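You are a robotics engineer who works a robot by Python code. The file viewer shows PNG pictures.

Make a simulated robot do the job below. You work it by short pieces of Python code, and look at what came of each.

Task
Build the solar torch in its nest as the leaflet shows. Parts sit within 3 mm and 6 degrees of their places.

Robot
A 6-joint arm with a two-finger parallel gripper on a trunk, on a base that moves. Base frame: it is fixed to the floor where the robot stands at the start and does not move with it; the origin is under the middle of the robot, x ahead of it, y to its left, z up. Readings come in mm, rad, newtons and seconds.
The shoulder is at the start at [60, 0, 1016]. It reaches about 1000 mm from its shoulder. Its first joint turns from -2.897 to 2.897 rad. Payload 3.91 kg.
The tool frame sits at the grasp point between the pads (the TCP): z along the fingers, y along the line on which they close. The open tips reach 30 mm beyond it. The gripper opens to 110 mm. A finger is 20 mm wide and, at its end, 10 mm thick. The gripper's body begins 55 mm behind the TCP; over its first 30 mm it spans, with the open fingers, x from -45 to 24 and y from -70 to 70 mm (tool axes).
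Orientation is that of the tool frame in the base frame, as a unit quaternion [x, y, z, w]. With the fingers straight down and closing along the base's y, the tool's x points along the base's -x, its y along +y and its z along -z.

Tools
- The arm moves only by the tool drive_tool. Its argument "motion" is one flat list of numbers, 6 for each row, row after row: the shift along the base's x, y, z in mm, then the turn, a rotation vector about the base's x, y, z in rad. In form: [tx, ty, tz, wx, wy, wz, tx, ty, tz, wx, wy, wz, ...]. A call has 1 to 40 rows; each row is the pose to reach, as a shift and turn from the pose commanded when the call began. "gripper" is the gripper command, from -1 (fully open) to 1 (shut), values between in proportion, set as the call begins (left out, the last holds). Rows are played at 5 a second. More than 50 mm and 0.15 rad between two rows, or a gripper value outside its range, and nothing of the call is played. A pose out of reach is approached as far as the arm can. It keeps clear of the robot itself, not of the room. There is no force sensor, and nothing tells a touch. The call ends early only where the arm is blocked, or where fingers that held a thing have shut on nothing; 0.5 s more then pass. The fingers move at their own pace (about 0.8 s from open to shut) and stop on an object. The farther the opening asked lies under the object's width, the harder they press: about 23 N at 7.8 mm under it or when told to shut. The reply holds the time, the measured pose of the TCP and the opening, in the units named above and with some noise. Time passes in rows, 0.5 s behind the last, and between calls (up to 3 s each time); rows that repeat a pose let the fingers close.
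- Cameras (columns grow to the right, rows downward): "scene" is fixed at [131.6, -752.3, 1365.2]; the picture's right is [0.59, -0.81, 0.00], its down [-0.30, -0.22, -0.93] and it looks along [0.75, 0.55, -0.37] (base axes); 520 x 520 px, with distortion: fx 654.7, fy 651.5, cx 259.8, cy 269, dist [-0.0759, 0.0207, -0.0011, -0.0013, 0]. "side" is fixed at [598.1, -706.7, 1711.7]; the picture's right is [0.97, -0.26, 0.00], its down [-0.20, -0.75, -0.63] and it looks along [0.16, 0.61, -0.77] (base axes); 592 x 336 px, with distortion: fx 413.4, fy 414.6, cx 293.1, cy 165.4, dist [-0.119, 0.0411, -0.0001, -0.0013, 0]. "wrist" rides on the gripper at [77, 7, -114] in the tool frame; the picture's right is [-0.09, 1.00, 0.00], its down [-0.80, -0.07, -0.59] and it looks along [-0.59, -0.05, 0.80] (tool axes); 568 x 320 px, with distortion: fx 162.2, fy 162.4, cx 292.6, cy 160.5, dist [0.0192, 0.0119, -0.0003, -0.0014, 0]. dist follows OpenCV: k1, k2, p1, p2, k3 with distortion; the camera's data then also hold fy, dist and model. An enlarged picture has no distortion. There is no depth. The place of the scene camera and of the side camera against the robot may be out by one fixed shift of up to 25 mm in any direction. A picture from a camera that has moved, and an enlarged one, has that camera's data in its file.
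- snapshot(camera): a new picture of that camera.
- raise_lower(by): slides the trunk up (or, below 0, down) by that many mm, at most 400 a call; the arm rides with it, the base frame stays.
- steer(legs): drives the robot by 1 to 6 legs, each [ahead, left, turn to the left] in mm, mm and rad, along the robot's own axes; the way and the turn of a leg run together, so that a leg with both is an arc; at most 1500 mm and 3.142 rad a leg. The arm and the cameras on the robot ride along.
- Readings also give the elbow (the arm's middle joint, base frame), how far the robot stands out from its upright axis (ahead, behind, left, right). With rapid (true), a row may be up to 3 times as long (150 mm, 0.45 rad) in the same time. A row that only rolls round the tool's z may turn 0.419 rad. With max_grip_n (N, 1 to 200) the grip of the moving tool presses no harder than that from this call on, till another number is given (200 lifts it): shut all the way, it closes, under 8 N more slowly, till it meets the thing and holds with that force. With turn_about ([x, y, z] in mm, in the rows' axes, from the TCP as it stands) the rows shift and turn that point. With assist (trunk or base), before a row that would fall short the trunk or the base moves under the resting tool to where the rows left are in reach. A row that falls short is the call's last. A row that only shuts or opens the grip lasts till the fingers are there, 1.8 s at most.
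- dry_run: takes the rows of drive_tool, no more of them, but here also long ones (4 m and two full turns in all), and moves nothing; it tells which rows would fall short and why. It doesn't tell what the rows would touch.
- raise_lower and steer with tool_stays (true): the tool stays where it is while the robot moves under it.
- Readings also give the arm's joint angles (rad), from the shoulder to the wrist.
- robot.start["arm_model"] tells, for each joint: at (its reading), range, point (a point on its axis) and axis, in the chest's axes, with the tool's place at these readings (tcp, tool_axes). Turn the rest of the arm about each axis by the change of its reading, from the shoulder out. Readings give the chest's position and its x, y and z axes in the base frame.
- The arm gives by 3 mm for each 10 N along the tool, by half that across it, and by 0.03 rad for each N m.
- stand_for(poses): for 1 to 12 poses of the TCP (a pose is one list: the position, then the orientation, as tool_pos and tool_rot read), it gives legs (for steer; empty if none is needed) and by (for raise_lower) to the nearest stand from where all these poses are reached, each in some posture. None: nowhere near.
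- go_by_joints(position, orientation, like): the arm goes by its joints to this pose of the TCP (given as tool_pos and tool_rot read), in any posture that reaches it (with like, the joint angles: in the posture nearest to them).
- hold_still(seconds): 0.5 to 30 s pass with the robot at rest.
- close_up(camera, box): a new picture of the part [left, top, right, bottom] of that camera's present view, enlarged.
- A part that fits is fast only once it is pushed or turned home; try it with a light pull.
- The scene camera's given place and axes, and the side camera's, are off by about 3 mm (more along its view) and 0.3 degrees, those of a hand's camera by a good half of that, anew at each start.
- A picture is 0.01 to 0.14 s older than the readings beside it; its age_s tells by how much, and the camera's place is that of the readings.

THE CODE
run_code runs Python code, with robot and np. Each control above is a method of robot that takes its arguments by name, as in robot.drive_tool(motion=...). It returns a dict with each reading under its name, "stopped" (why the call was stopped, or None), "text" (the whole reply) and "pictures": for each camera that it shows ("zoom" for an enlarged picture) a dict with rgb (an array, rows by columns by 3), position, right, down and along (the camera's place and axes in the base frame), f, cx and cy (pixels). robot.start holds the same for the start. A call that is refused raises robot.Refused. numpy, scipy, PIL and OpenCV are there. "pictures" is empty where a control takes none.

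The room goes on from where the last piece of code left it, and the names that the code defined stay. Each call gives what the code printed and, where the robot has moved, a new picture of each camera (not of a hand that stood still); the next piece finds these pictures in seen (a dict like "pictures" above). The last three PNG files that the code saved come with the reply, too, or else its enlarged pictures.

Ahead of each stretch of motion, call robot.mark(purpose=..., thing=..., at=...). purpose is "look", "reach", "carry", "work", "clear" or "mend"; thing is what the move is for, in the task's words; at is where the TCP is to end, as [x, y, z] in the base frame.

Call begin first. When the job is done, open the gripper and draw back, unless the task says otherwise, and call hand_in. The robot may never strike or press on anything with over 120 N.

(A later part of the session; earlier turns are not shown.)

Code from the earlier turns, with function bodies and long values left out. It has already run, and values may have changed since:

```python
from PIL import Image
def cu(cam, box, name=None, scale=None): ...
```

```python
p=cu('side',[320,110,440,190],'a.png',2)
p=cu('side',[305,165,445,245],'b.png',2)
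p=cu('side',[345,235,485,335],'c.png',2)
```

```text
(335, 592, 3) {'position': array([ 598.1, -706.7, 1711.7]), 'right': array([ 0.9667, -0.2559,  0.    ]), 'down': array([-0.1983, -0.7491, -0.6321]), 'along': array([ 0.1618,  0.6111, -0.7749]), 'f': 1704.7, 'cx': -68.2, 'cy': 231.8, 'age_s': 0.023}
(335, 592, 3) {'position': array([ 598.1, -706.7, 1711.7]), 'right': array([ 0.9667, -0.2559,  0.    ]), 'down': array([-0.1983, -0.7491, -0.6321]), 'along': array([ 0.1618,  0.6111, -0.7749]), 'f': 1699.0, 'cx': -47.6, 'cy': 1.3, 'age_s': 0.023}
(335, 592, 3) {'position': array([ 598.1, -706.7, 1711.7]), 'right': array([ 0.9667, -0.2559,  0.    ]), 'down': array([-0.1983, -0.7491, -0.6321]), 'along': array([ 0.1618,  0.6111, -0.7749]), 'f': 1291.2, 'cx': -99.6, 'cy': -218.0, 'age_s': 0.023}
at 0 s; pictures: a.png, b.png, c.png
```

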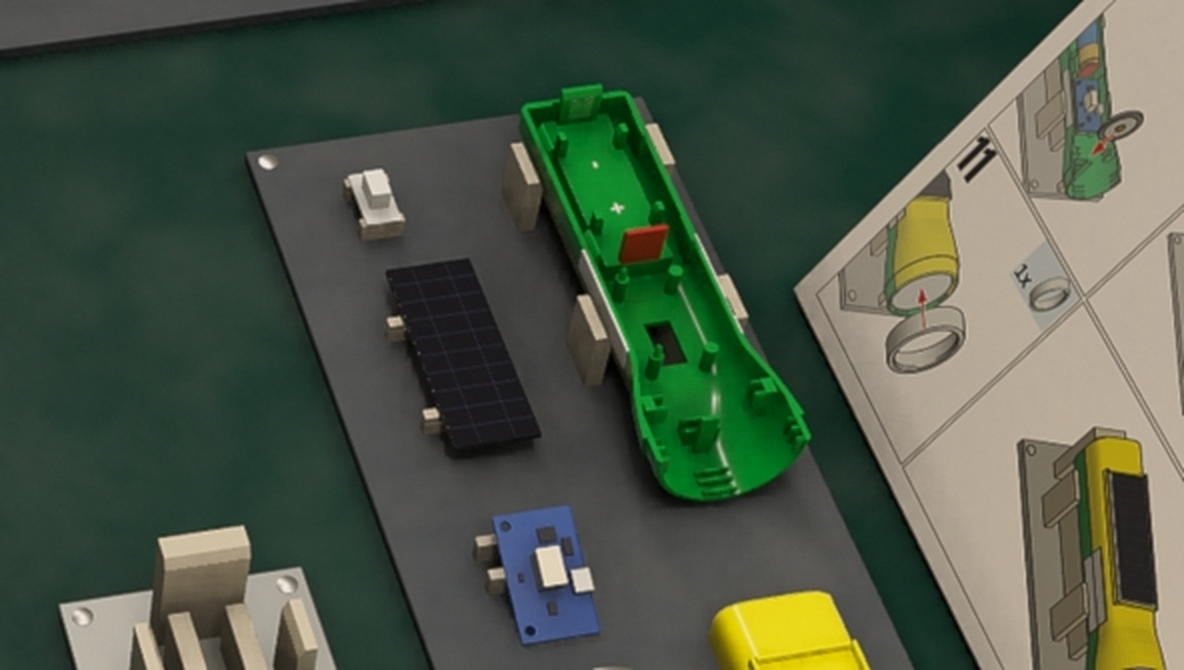

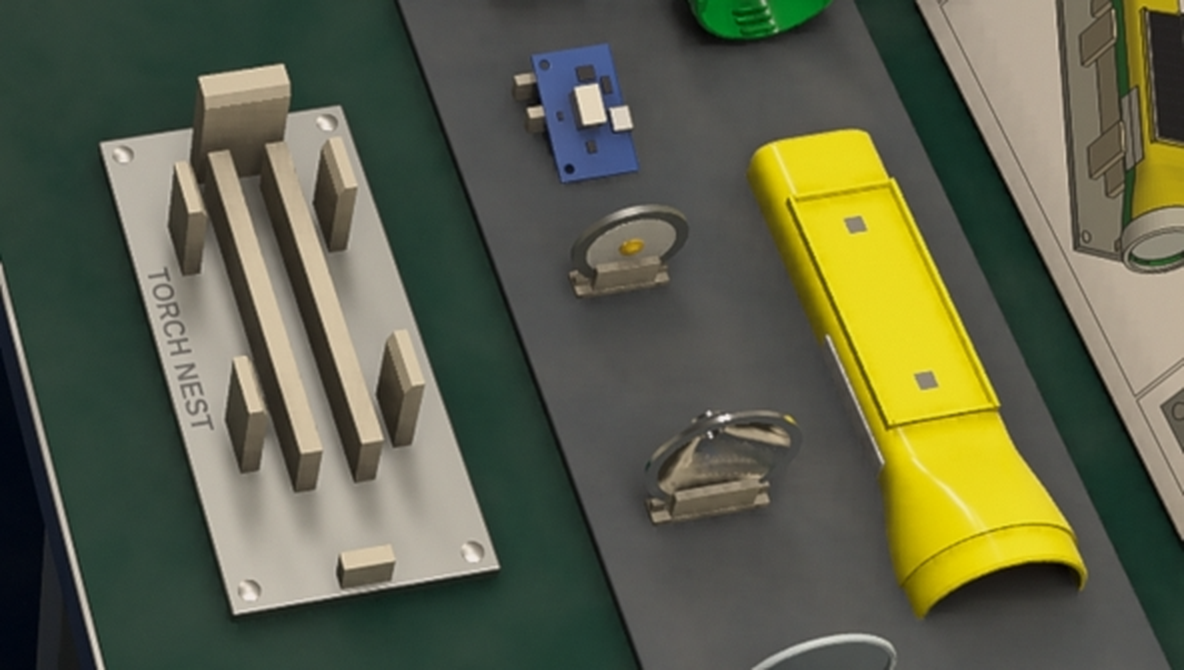

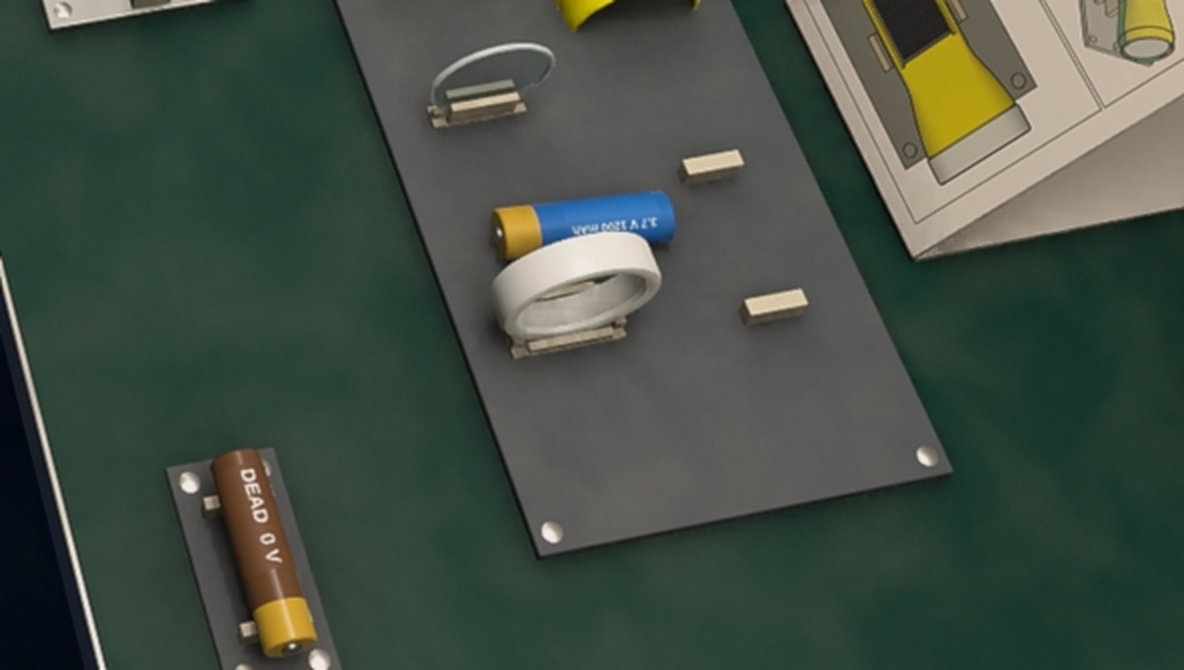

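```python
from scipy.spatial.transform import Rotation as Rot
from scipy.optimize import least_squares
from PIL import ImageDraw
P={}
def cu(cam, box, key, name=None, scale=2, n=1):
    ims=[]
    for i in range(n):
        r = robot.close_up(camera=cam, box=[int(b) for b in box])
        p = r['pictures']['zoom']; ims.append(p)
    p=dict(ims[0]); p['rgb']=np.mean([q['rgb'] for q in ims],0).round().astype(np.uint8)
    for k in ['position','right','down','along']:
        p[k]=np.mean([np.array(q[k],float) for q in ims],0)
    p['cam']=cam; p['scale']=scale
    P[key]=p
    if name: show(key,name)
    return p
def show(key,name,pts=None,lines=None,gain=1.0):
    p=P[key]; s=p['scale']
    rgb=p['rgb'] if gain==1 else (255*(p['rgb']/255.)**(1/gain)).astype(np.uint8)
    im=Image.fromarray(rgb); im=im.resize((int(im.width*s),int(im.height*s)),Image.LANCZOS)
    d=ImageDraw.Draw(im)
    if pts is not None:
        for X in pts:
            u,v=proj(key,X); d.line([u-5,v,u+5,v],fill=(255,0,255)); d.line([u,v-5,u,v+5],fill=(255,0,255))
    if lines is not None:
        for L in lines:
            d.line([tuple(proj(key,X)) for X in L],fill=(255,0,255))
    im.save(name)
CORR={'scene':np.zeros(6),'side':np.zeros(6),'wrist':np.zeros(6)}
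def campose(p,corr=None):
    c=(corr or CORR)[p['cam']]
    R=np.array([p['right'],p['down'],p['along']],float).T
    U,_,Vt=np.linalg.svd(R); R=U@Vt
    if p['cam']=='wrist':
        return np.array(p['position'])+R@c[:3], R@Rot.from_rotvec(c[3:]).as_matrix()
    return np.array(p['position'])+c[:3], R@Rot.from_rotvec(c[3:]).as_matrix()
def proj(key,X,corr=None):
    p=P[key]; o,R=campose(p,corr); q=R.T@(np.array(X,float)-o); s=p['scale']
    return np.array([(p['f']*q[0]/q[2]+p['cx']+0.5)*s-0.5,(p['f']*q[1]/q[2]+p['cy']+0.5)*s-0.5])
def ray(key,uv,corr=None):
    p=P[key]; o,R=campose(p,corr); s=p['scale']
    u=(uv[0]+0.5)/s-0.5; v=(uv[1]+0.5)/s-0.5
    d=R@np.array([(u-p['cx'])/p['f'],(v-p['cy'])/p['f'],1]); return o,d/np.linalg.norm(d)
def tri(*obs):
    A=np.zeros((3,3)); b=np.zeros(3); rs=[ray(k,uv) for k,uv in obs]
    for o,d in rs:
        M=np.eye(3)-np.outer(d,d); A+=M; b+=M@o
    X=np.linalg.solve(A,b)
    return X,[round(float(np.linalg.norm(np.cross(X-o,d))),2) for o,d in rs]
def onz(key,uv,z):
    o,d=ray(key,uv); return o+d*(z-o[2])/d[2]
np.set_printoptions(precision=2,suppress=True,linewidth=150)
cu('scene',[175,305,300,430],'s_nest'); cu('side',[305,165,445,245],'d_nest')
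cu('scene',[165,270,255,360],'s_a'); cu('scene',[190,265,280,355],'s_b'); cu('side',[320,110,440,190],'d_a')
cu('scene',[260,300,375,415],'s_c'); cu('scene',[345,350,480,485],'s_d'); cu('side',[345,235,485,335],'d_c')
OBS={
'nestBL':[('s_nest',(81,524)),('d_nest',(123,154))],
'nestFL':[('s_nest',(701,810)),('d_nest',(249,590))],
'nestFR':[('s_nest',(929,657)),('d_nest',(472,551))],
'trayFL':[('s_d',(648,560)),('d_c',(552,532))],
'trayFR':[('s_d',(944,264)),('d_c',(927,456))],
'dead1':[('s_d',(146,779)),('d_c',(190,482))],
'pad1':[('s_c',(375,255)),('d_nest',(855,224))],
'pad2':[('s_c',(618,340)),('d_nest',(926,380))],
'pcbh1':[('s_b',(587,757)),('d_a',(505,526))],
'pcbh2':[('s_b',(747,897)),('d_a',(530,630))],
'pan1':[('s_a',(313,532)),('d_a',(386,270))],
'pan2':[('s_a',(441,471)),('d_a',(470,259))],
'pan3':[('s_a',(798,604)),('d_a',(541,433))],
'pan4':[('s_a',(672,670)),('d_a',(453,446))],
'led':[('s_c',(142,361)),('d_nest',(631,246))],
'batt':[('s_d',(228,301)),('d_c',(498,235))],
'red':[('s_b',(486,306)),('d_a',(667,226))],
'leafc':[('s_d',(704,112)),('d_c',(915,256))],
}
for k,o in OBS.items(): print(k,*tri(*o))
```

```text
nestBL [844.65 -65.99 792.43] [1.82, 1.82]
nestFL [ 832.21 -235.86  794.85] [1.77, 1.77]
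nestFR [ 902.76 -240.45  794.9 ] [1.67, 1.67]
trayFL [ 931.06 -477.02  798.21] [1.49, 1.49]
trayFR [1071.35 -486.55  798.9 ] [1.28, 1.28]
dead1 [ 815.64 -427.45  795.1 ] [1.74, 1.74]
pad1 [1060.95 -166.19  810.87] [1.27, 1.27]
pad2 [1056.38 -227.73  811.88] [1.32, 1.32]
pcbh1 [988.21 -78.39 809.88] [1.53, 1.53]
pcbh2 [ 985.92 -112.23  796.05] [1.64, 1.64]
pan1 [993.99  48.62 801.32] [1.57, 1.57]
pan2 [1025.07   46.04  801.62] [1.25, 1.25]
pan3 [1018.27  -38.74  803.36] [1.58, 1.58]
pan4 [986.77 -36.78 803.38] [1.88, 1.88]
led [ 984.98 -159.36  816.32] [1.57, 1.57]
batt [ 956.44 -372.53  805.49] [1.2, 1.2]
red [1084.71   18.9   830.4 ] [1.53, 1.53]
leafc [1108.06 -417.28  795.97] [1.64, 1.64]
at 0 s; pictures: 023_zoom.png, 024_zoom.png, 025_zoom.png
```

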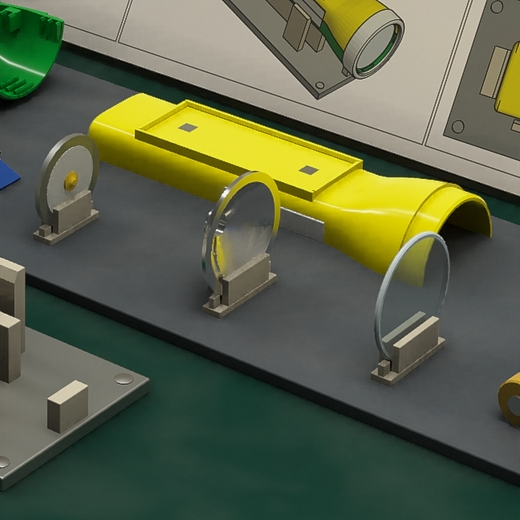

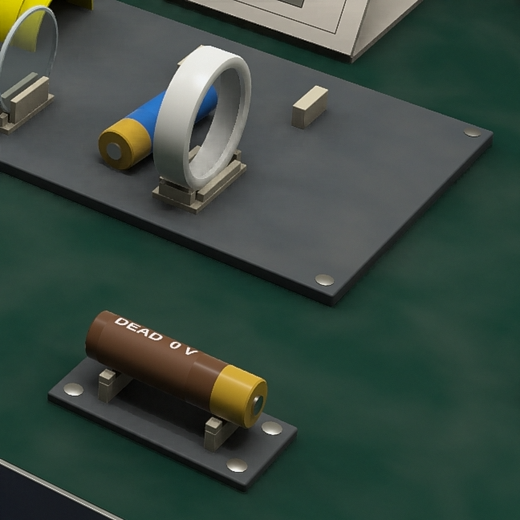

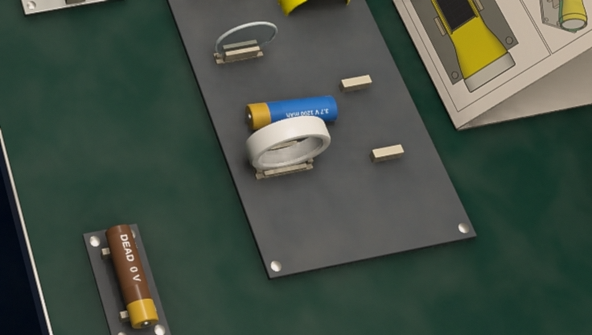

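```python
for i in range(5):
    r=robot.snapshot(camera='wrist'); p=r['pictures']['wrist']; print({k:v for k,v in p.items() if k!='rgb'})
print(r['text'])
cu('wrist',[150,80,450,250],'w0','a.png')
cu('side',[30,0,170,80],'d0','b.png',n=3)
cu('side',[340,115,439,171],'d_g','c.png',n=4,scale=2.5)
```

```text
{'position': array([ 223.7,  385.7, 1148.4]), 'right': array([ 0.09,  1.  , -0.  ]), 'down': array([ 0.8 , -0.07,  0.59]), 'along': array([ 0.59, -0.05, -0.8 ]), 'f': 162.2, 'cx': 292.6, 'cy': 160.5, 'fy': 162.4, 'dist': array([ 0.02,  0.01, -0.  , -0.  ,  0.  ]), 'model': 'radial', 'age_s': 0.041}
{'position': array([ 223.7,  385.7, 1148.4]), 'right': array([ 0.09,  1.  , -0.  ]), 'down': array([ 0.8 , -0.07,  0.59]), 'along': array([ 0.59, -0.05, -0.8 ]), 'f': 162.2, 'cx': 292.6, 'cy': 160.5, 'fy': 162.4, 'dist': array([ 0.02,  0.01, -0.  , -0.  ,  0.  ]), 'model': 'radial', 'age_s': 0.041}
{'position': array([ 223.7,  385.7, 1148.4]), 'right': array([ 0.09,  1.  , -0.  ]), 'down': array([ 0.8 , -0.07,  0.59]), 'along': array([ 0.59, -0.05, -0.8 ]), 'f': 162.2, 'cx': 292.6, 'cy': 160.5, 'fy': 162.4, 'dist': array([ 0.02,  0.01, -0.  , -0.  ,  0.  ]), 'model': 'radial', 'age_s': 0.041}
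{'position': array([ 223.7,  385.7, 1148.4]), 'right': array([ 0.09,  1.  , -0.  ]), 'down': array([ 0.8 , -0.07,  0.59]), 'along': array([ 0.59, -0.05, -0.8 ]), 'f': 162.2, 'cx': 292.6, 'cy': 160.5, 'fy': 162.4, 'dist': array([ 0.02,  0.01, -0.  , -0.  ,  0.  ]), 'model': 'radial', 'age_s': 0.041}
{'position': array([ 223.7,  385.7, 1148.4]), 'right': array([ 0.09,  1.  , -0.  ]), 'down': array([ 0.8 , -0.07,  0.59]), 'along': array([ 0.59, -0.05, -0.8 ]), 'f': 162.2, 'cx': 292.6, 'cy': 160.5, 'fy': 162.4, 'dist': array([ 0.02,  0.01, -0.  , -0.  ,  0.  ]), 'model': 'radial', 'age_s': 0.041}
taken
at 0 s; pictures: a.png, b.png, c.png
```

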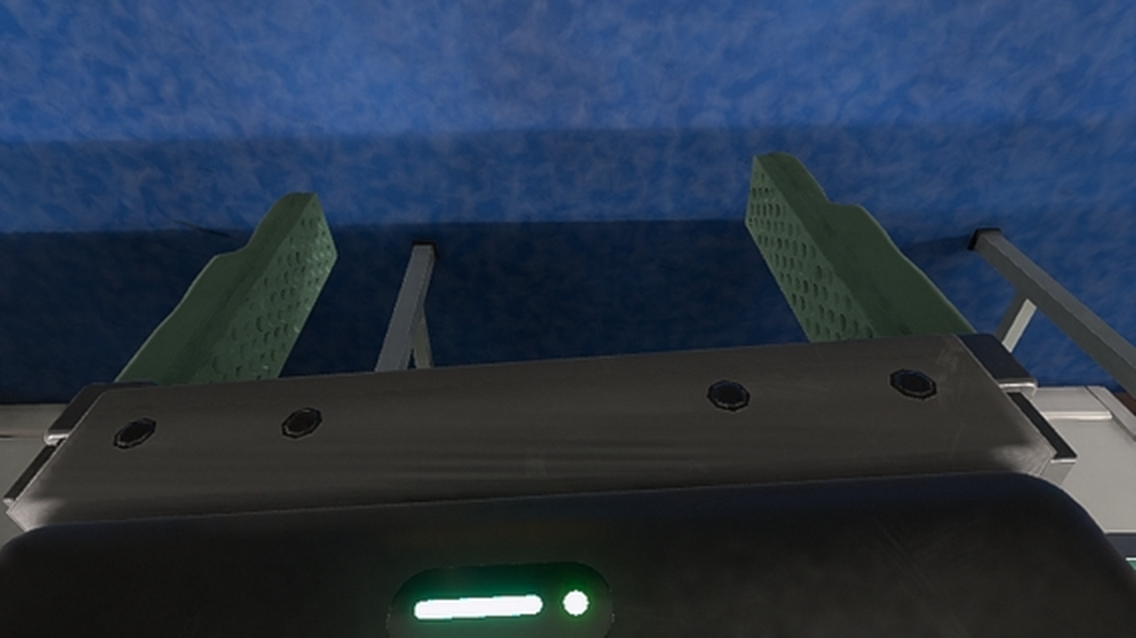

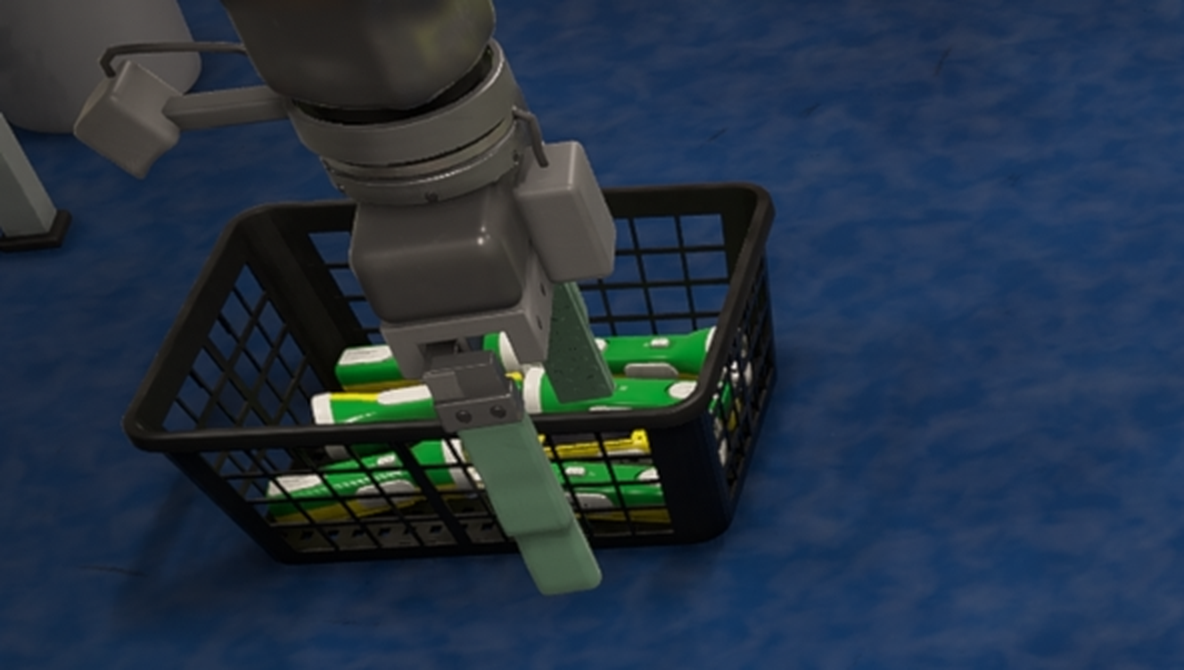

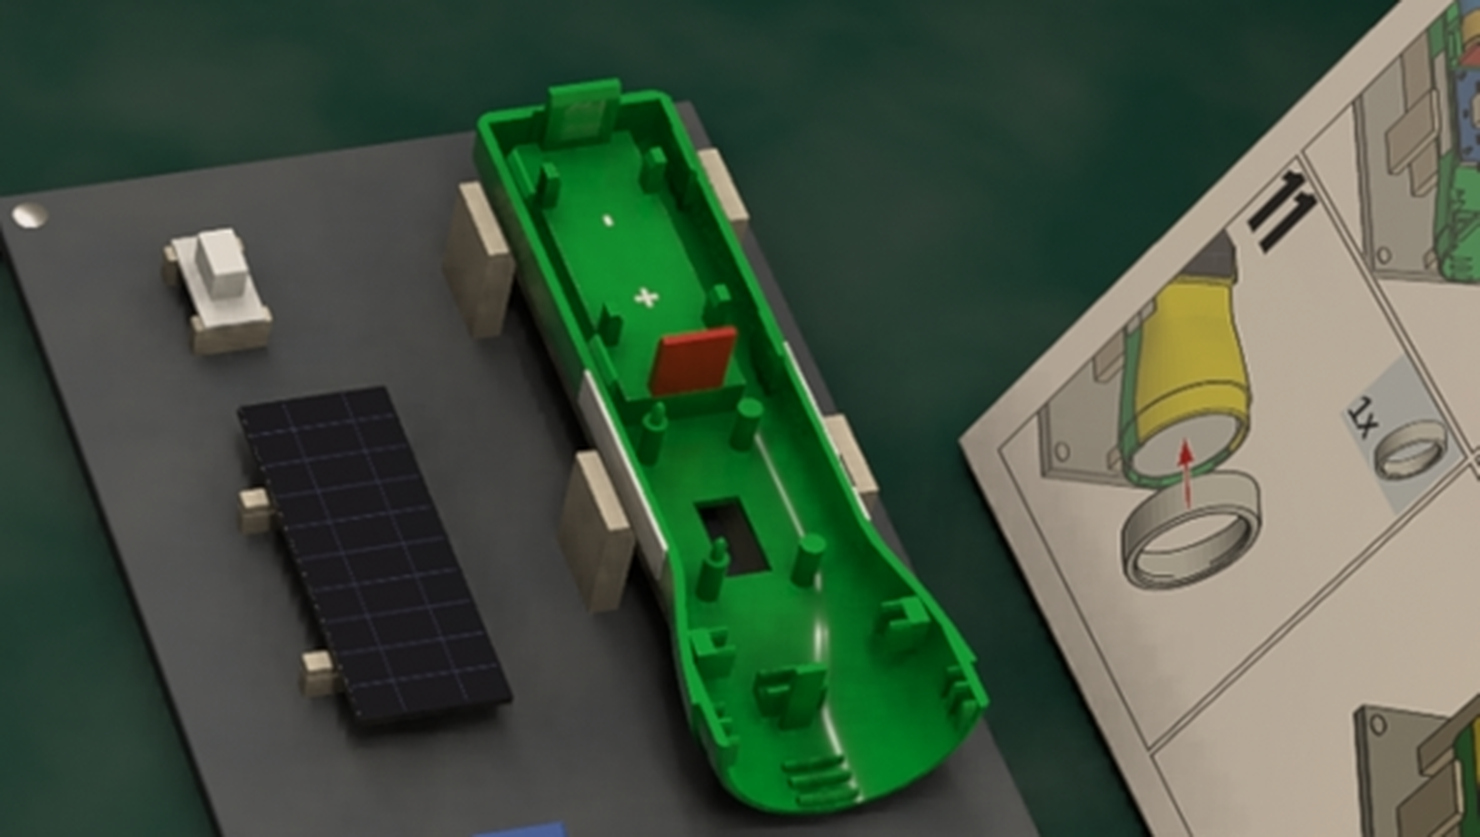

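```python
cu('scene',[192,265,279,352],'s_g','a.png',n=4,scale=3); show('s_g','a.png',gain=1.4)
cu('scene',[262,315,349,402],'s_r','b.png',n=4,scale=3)
cu('scene',[335,335,422,422],'s_z','c.png',n=4,scale=3)
```

```text
at 0 s; pictures: a.png, b.png, c.png
```

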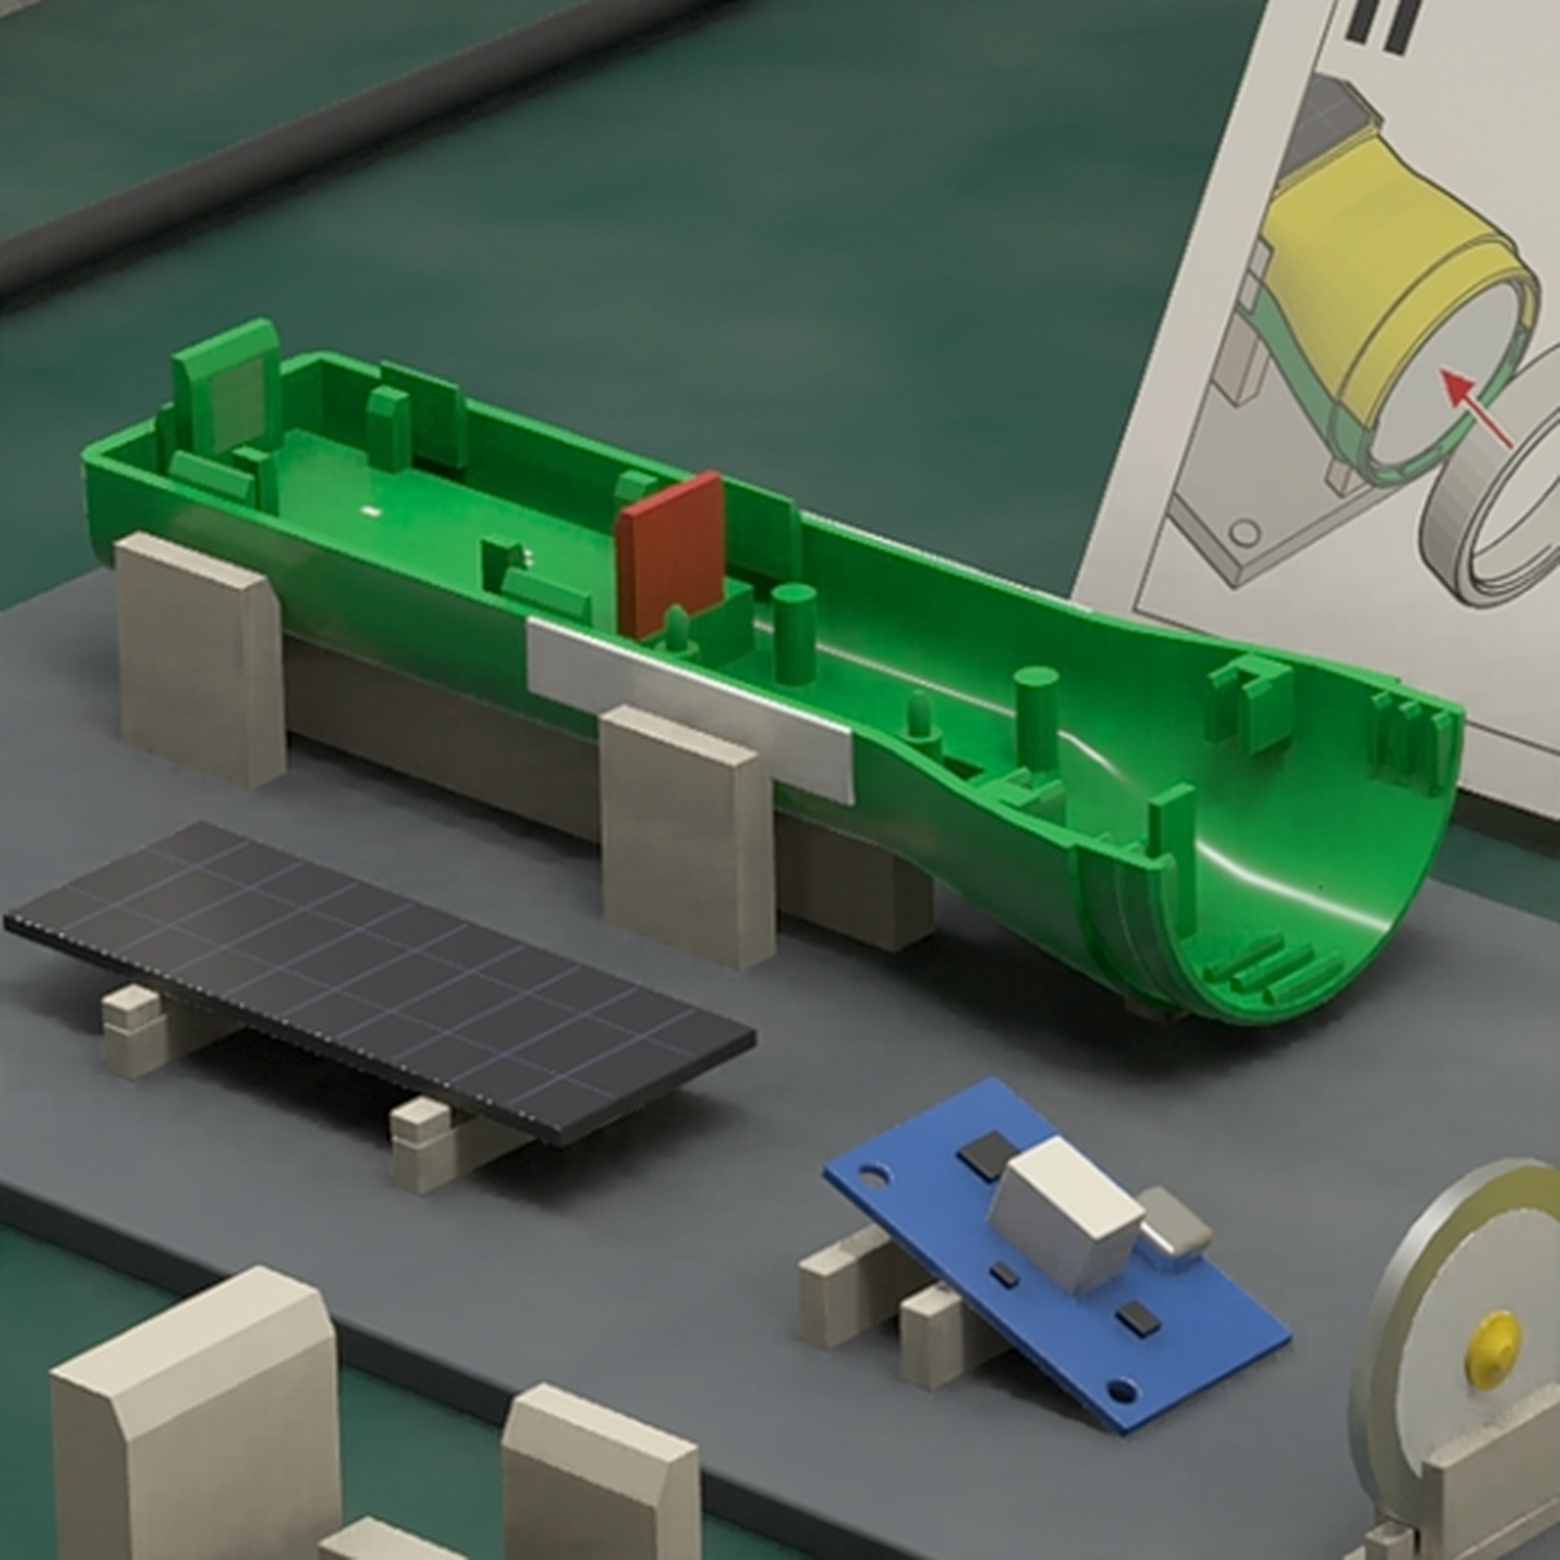

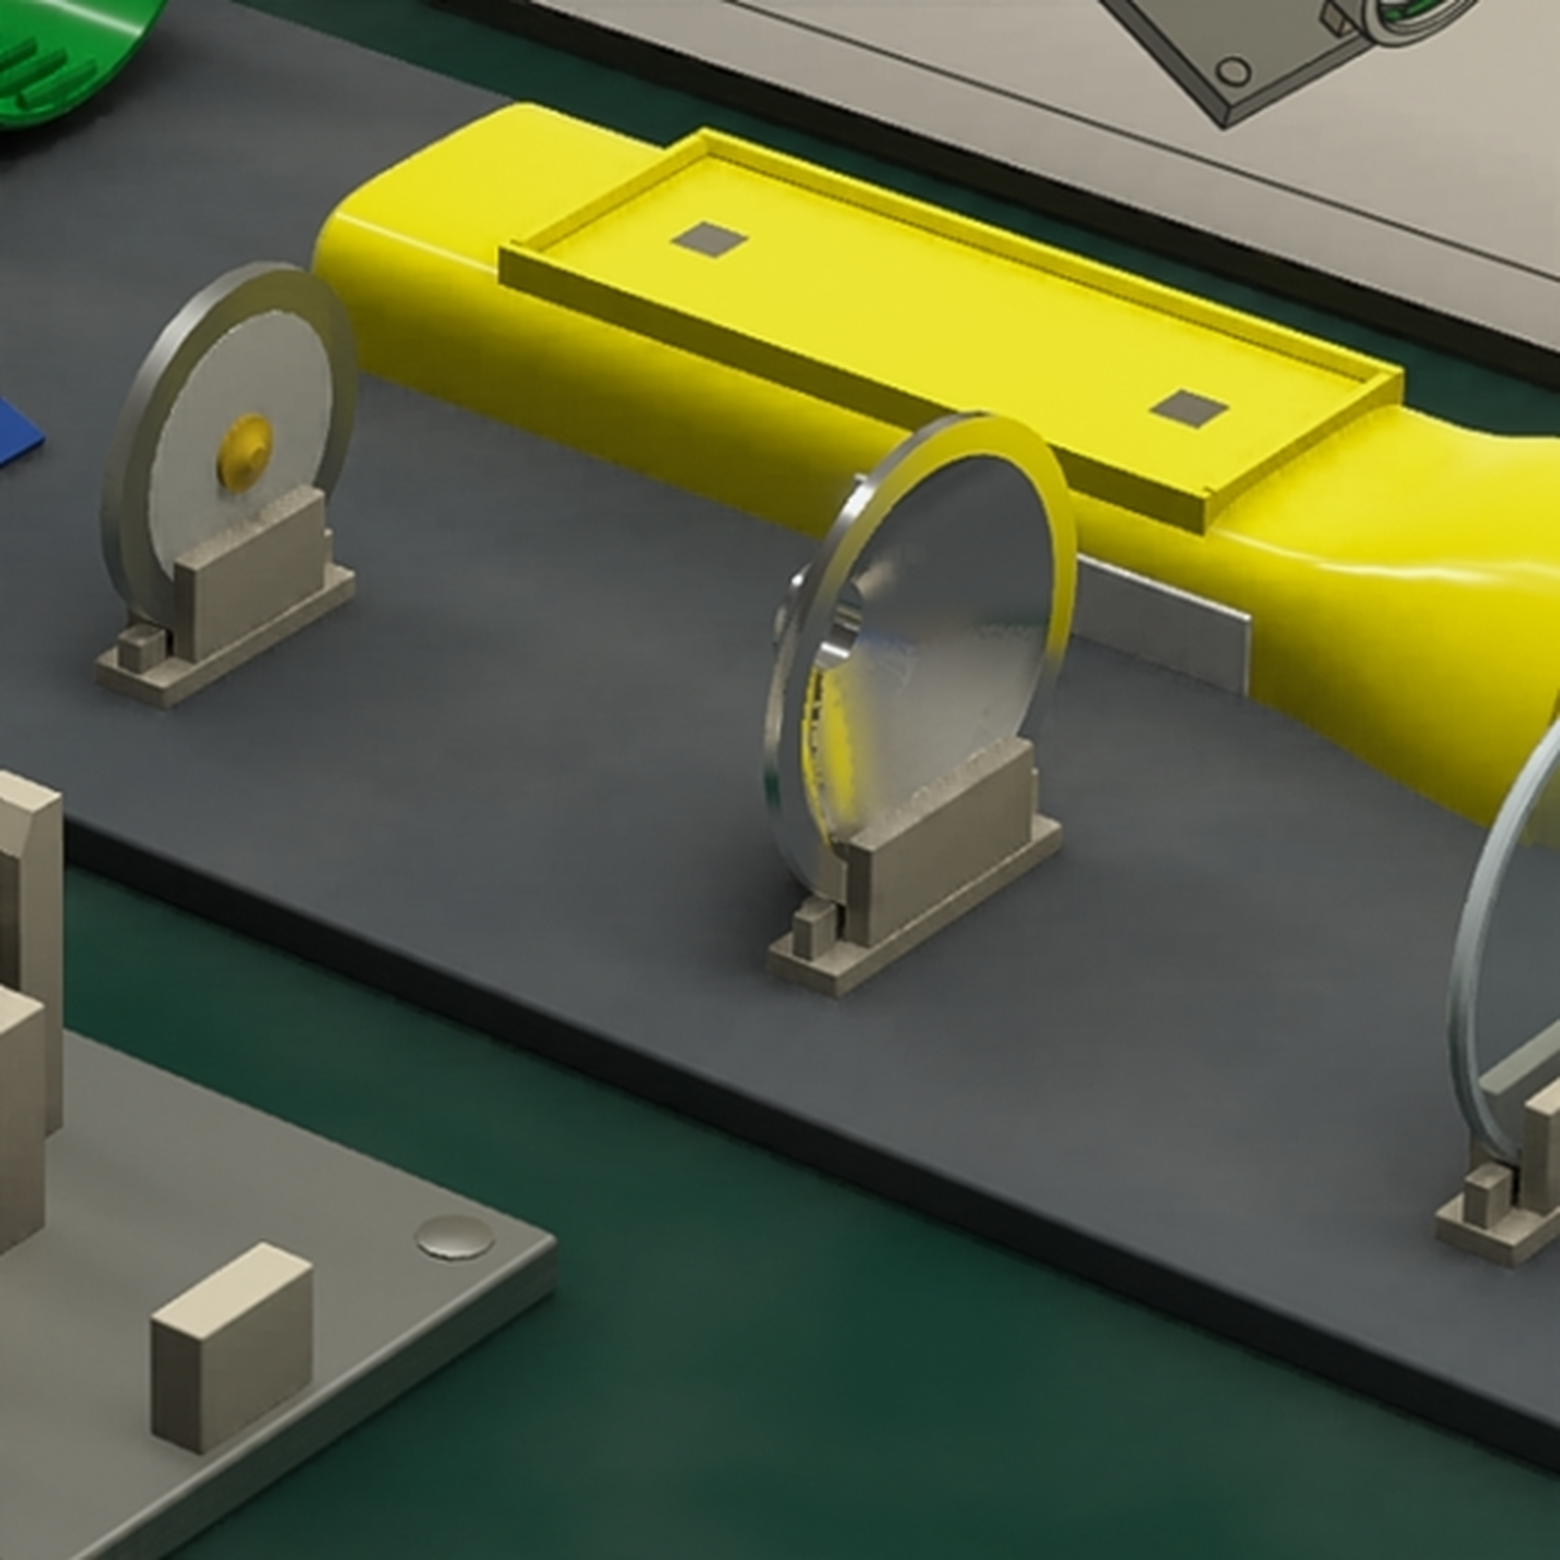

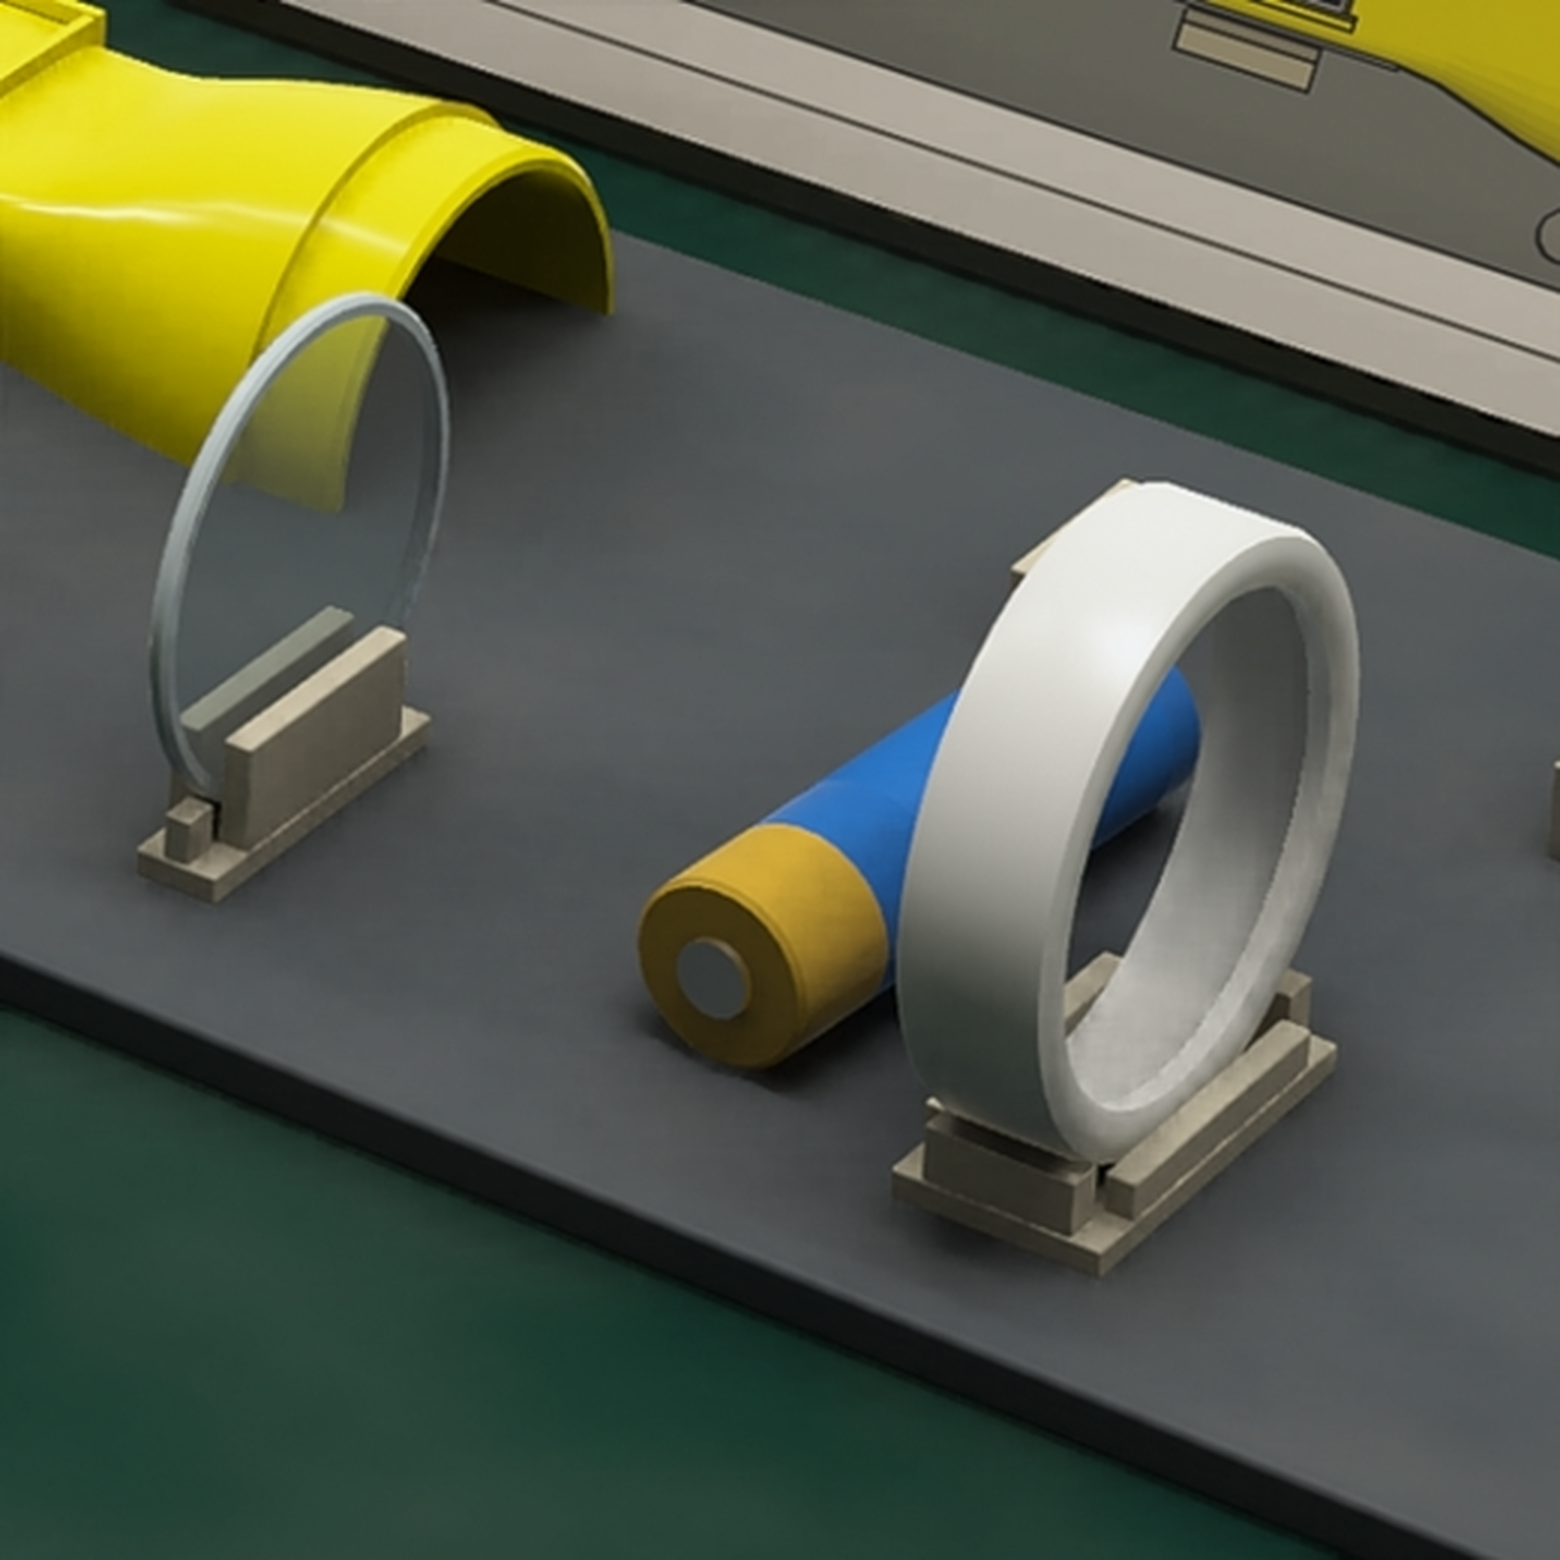

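```python
cu('side',[345,162,444,218],'d_p','a.png',n=4,scale=2.5)
cu('side',[355,205,454,261],'d_r','b.png',n=4,scale=2.5)
cu('side',[370,240,469,296],'d_z','c.png',n=4,scale=2.5)
```

```text
at 0 s; pictures: a.png, b.png, c.png
```

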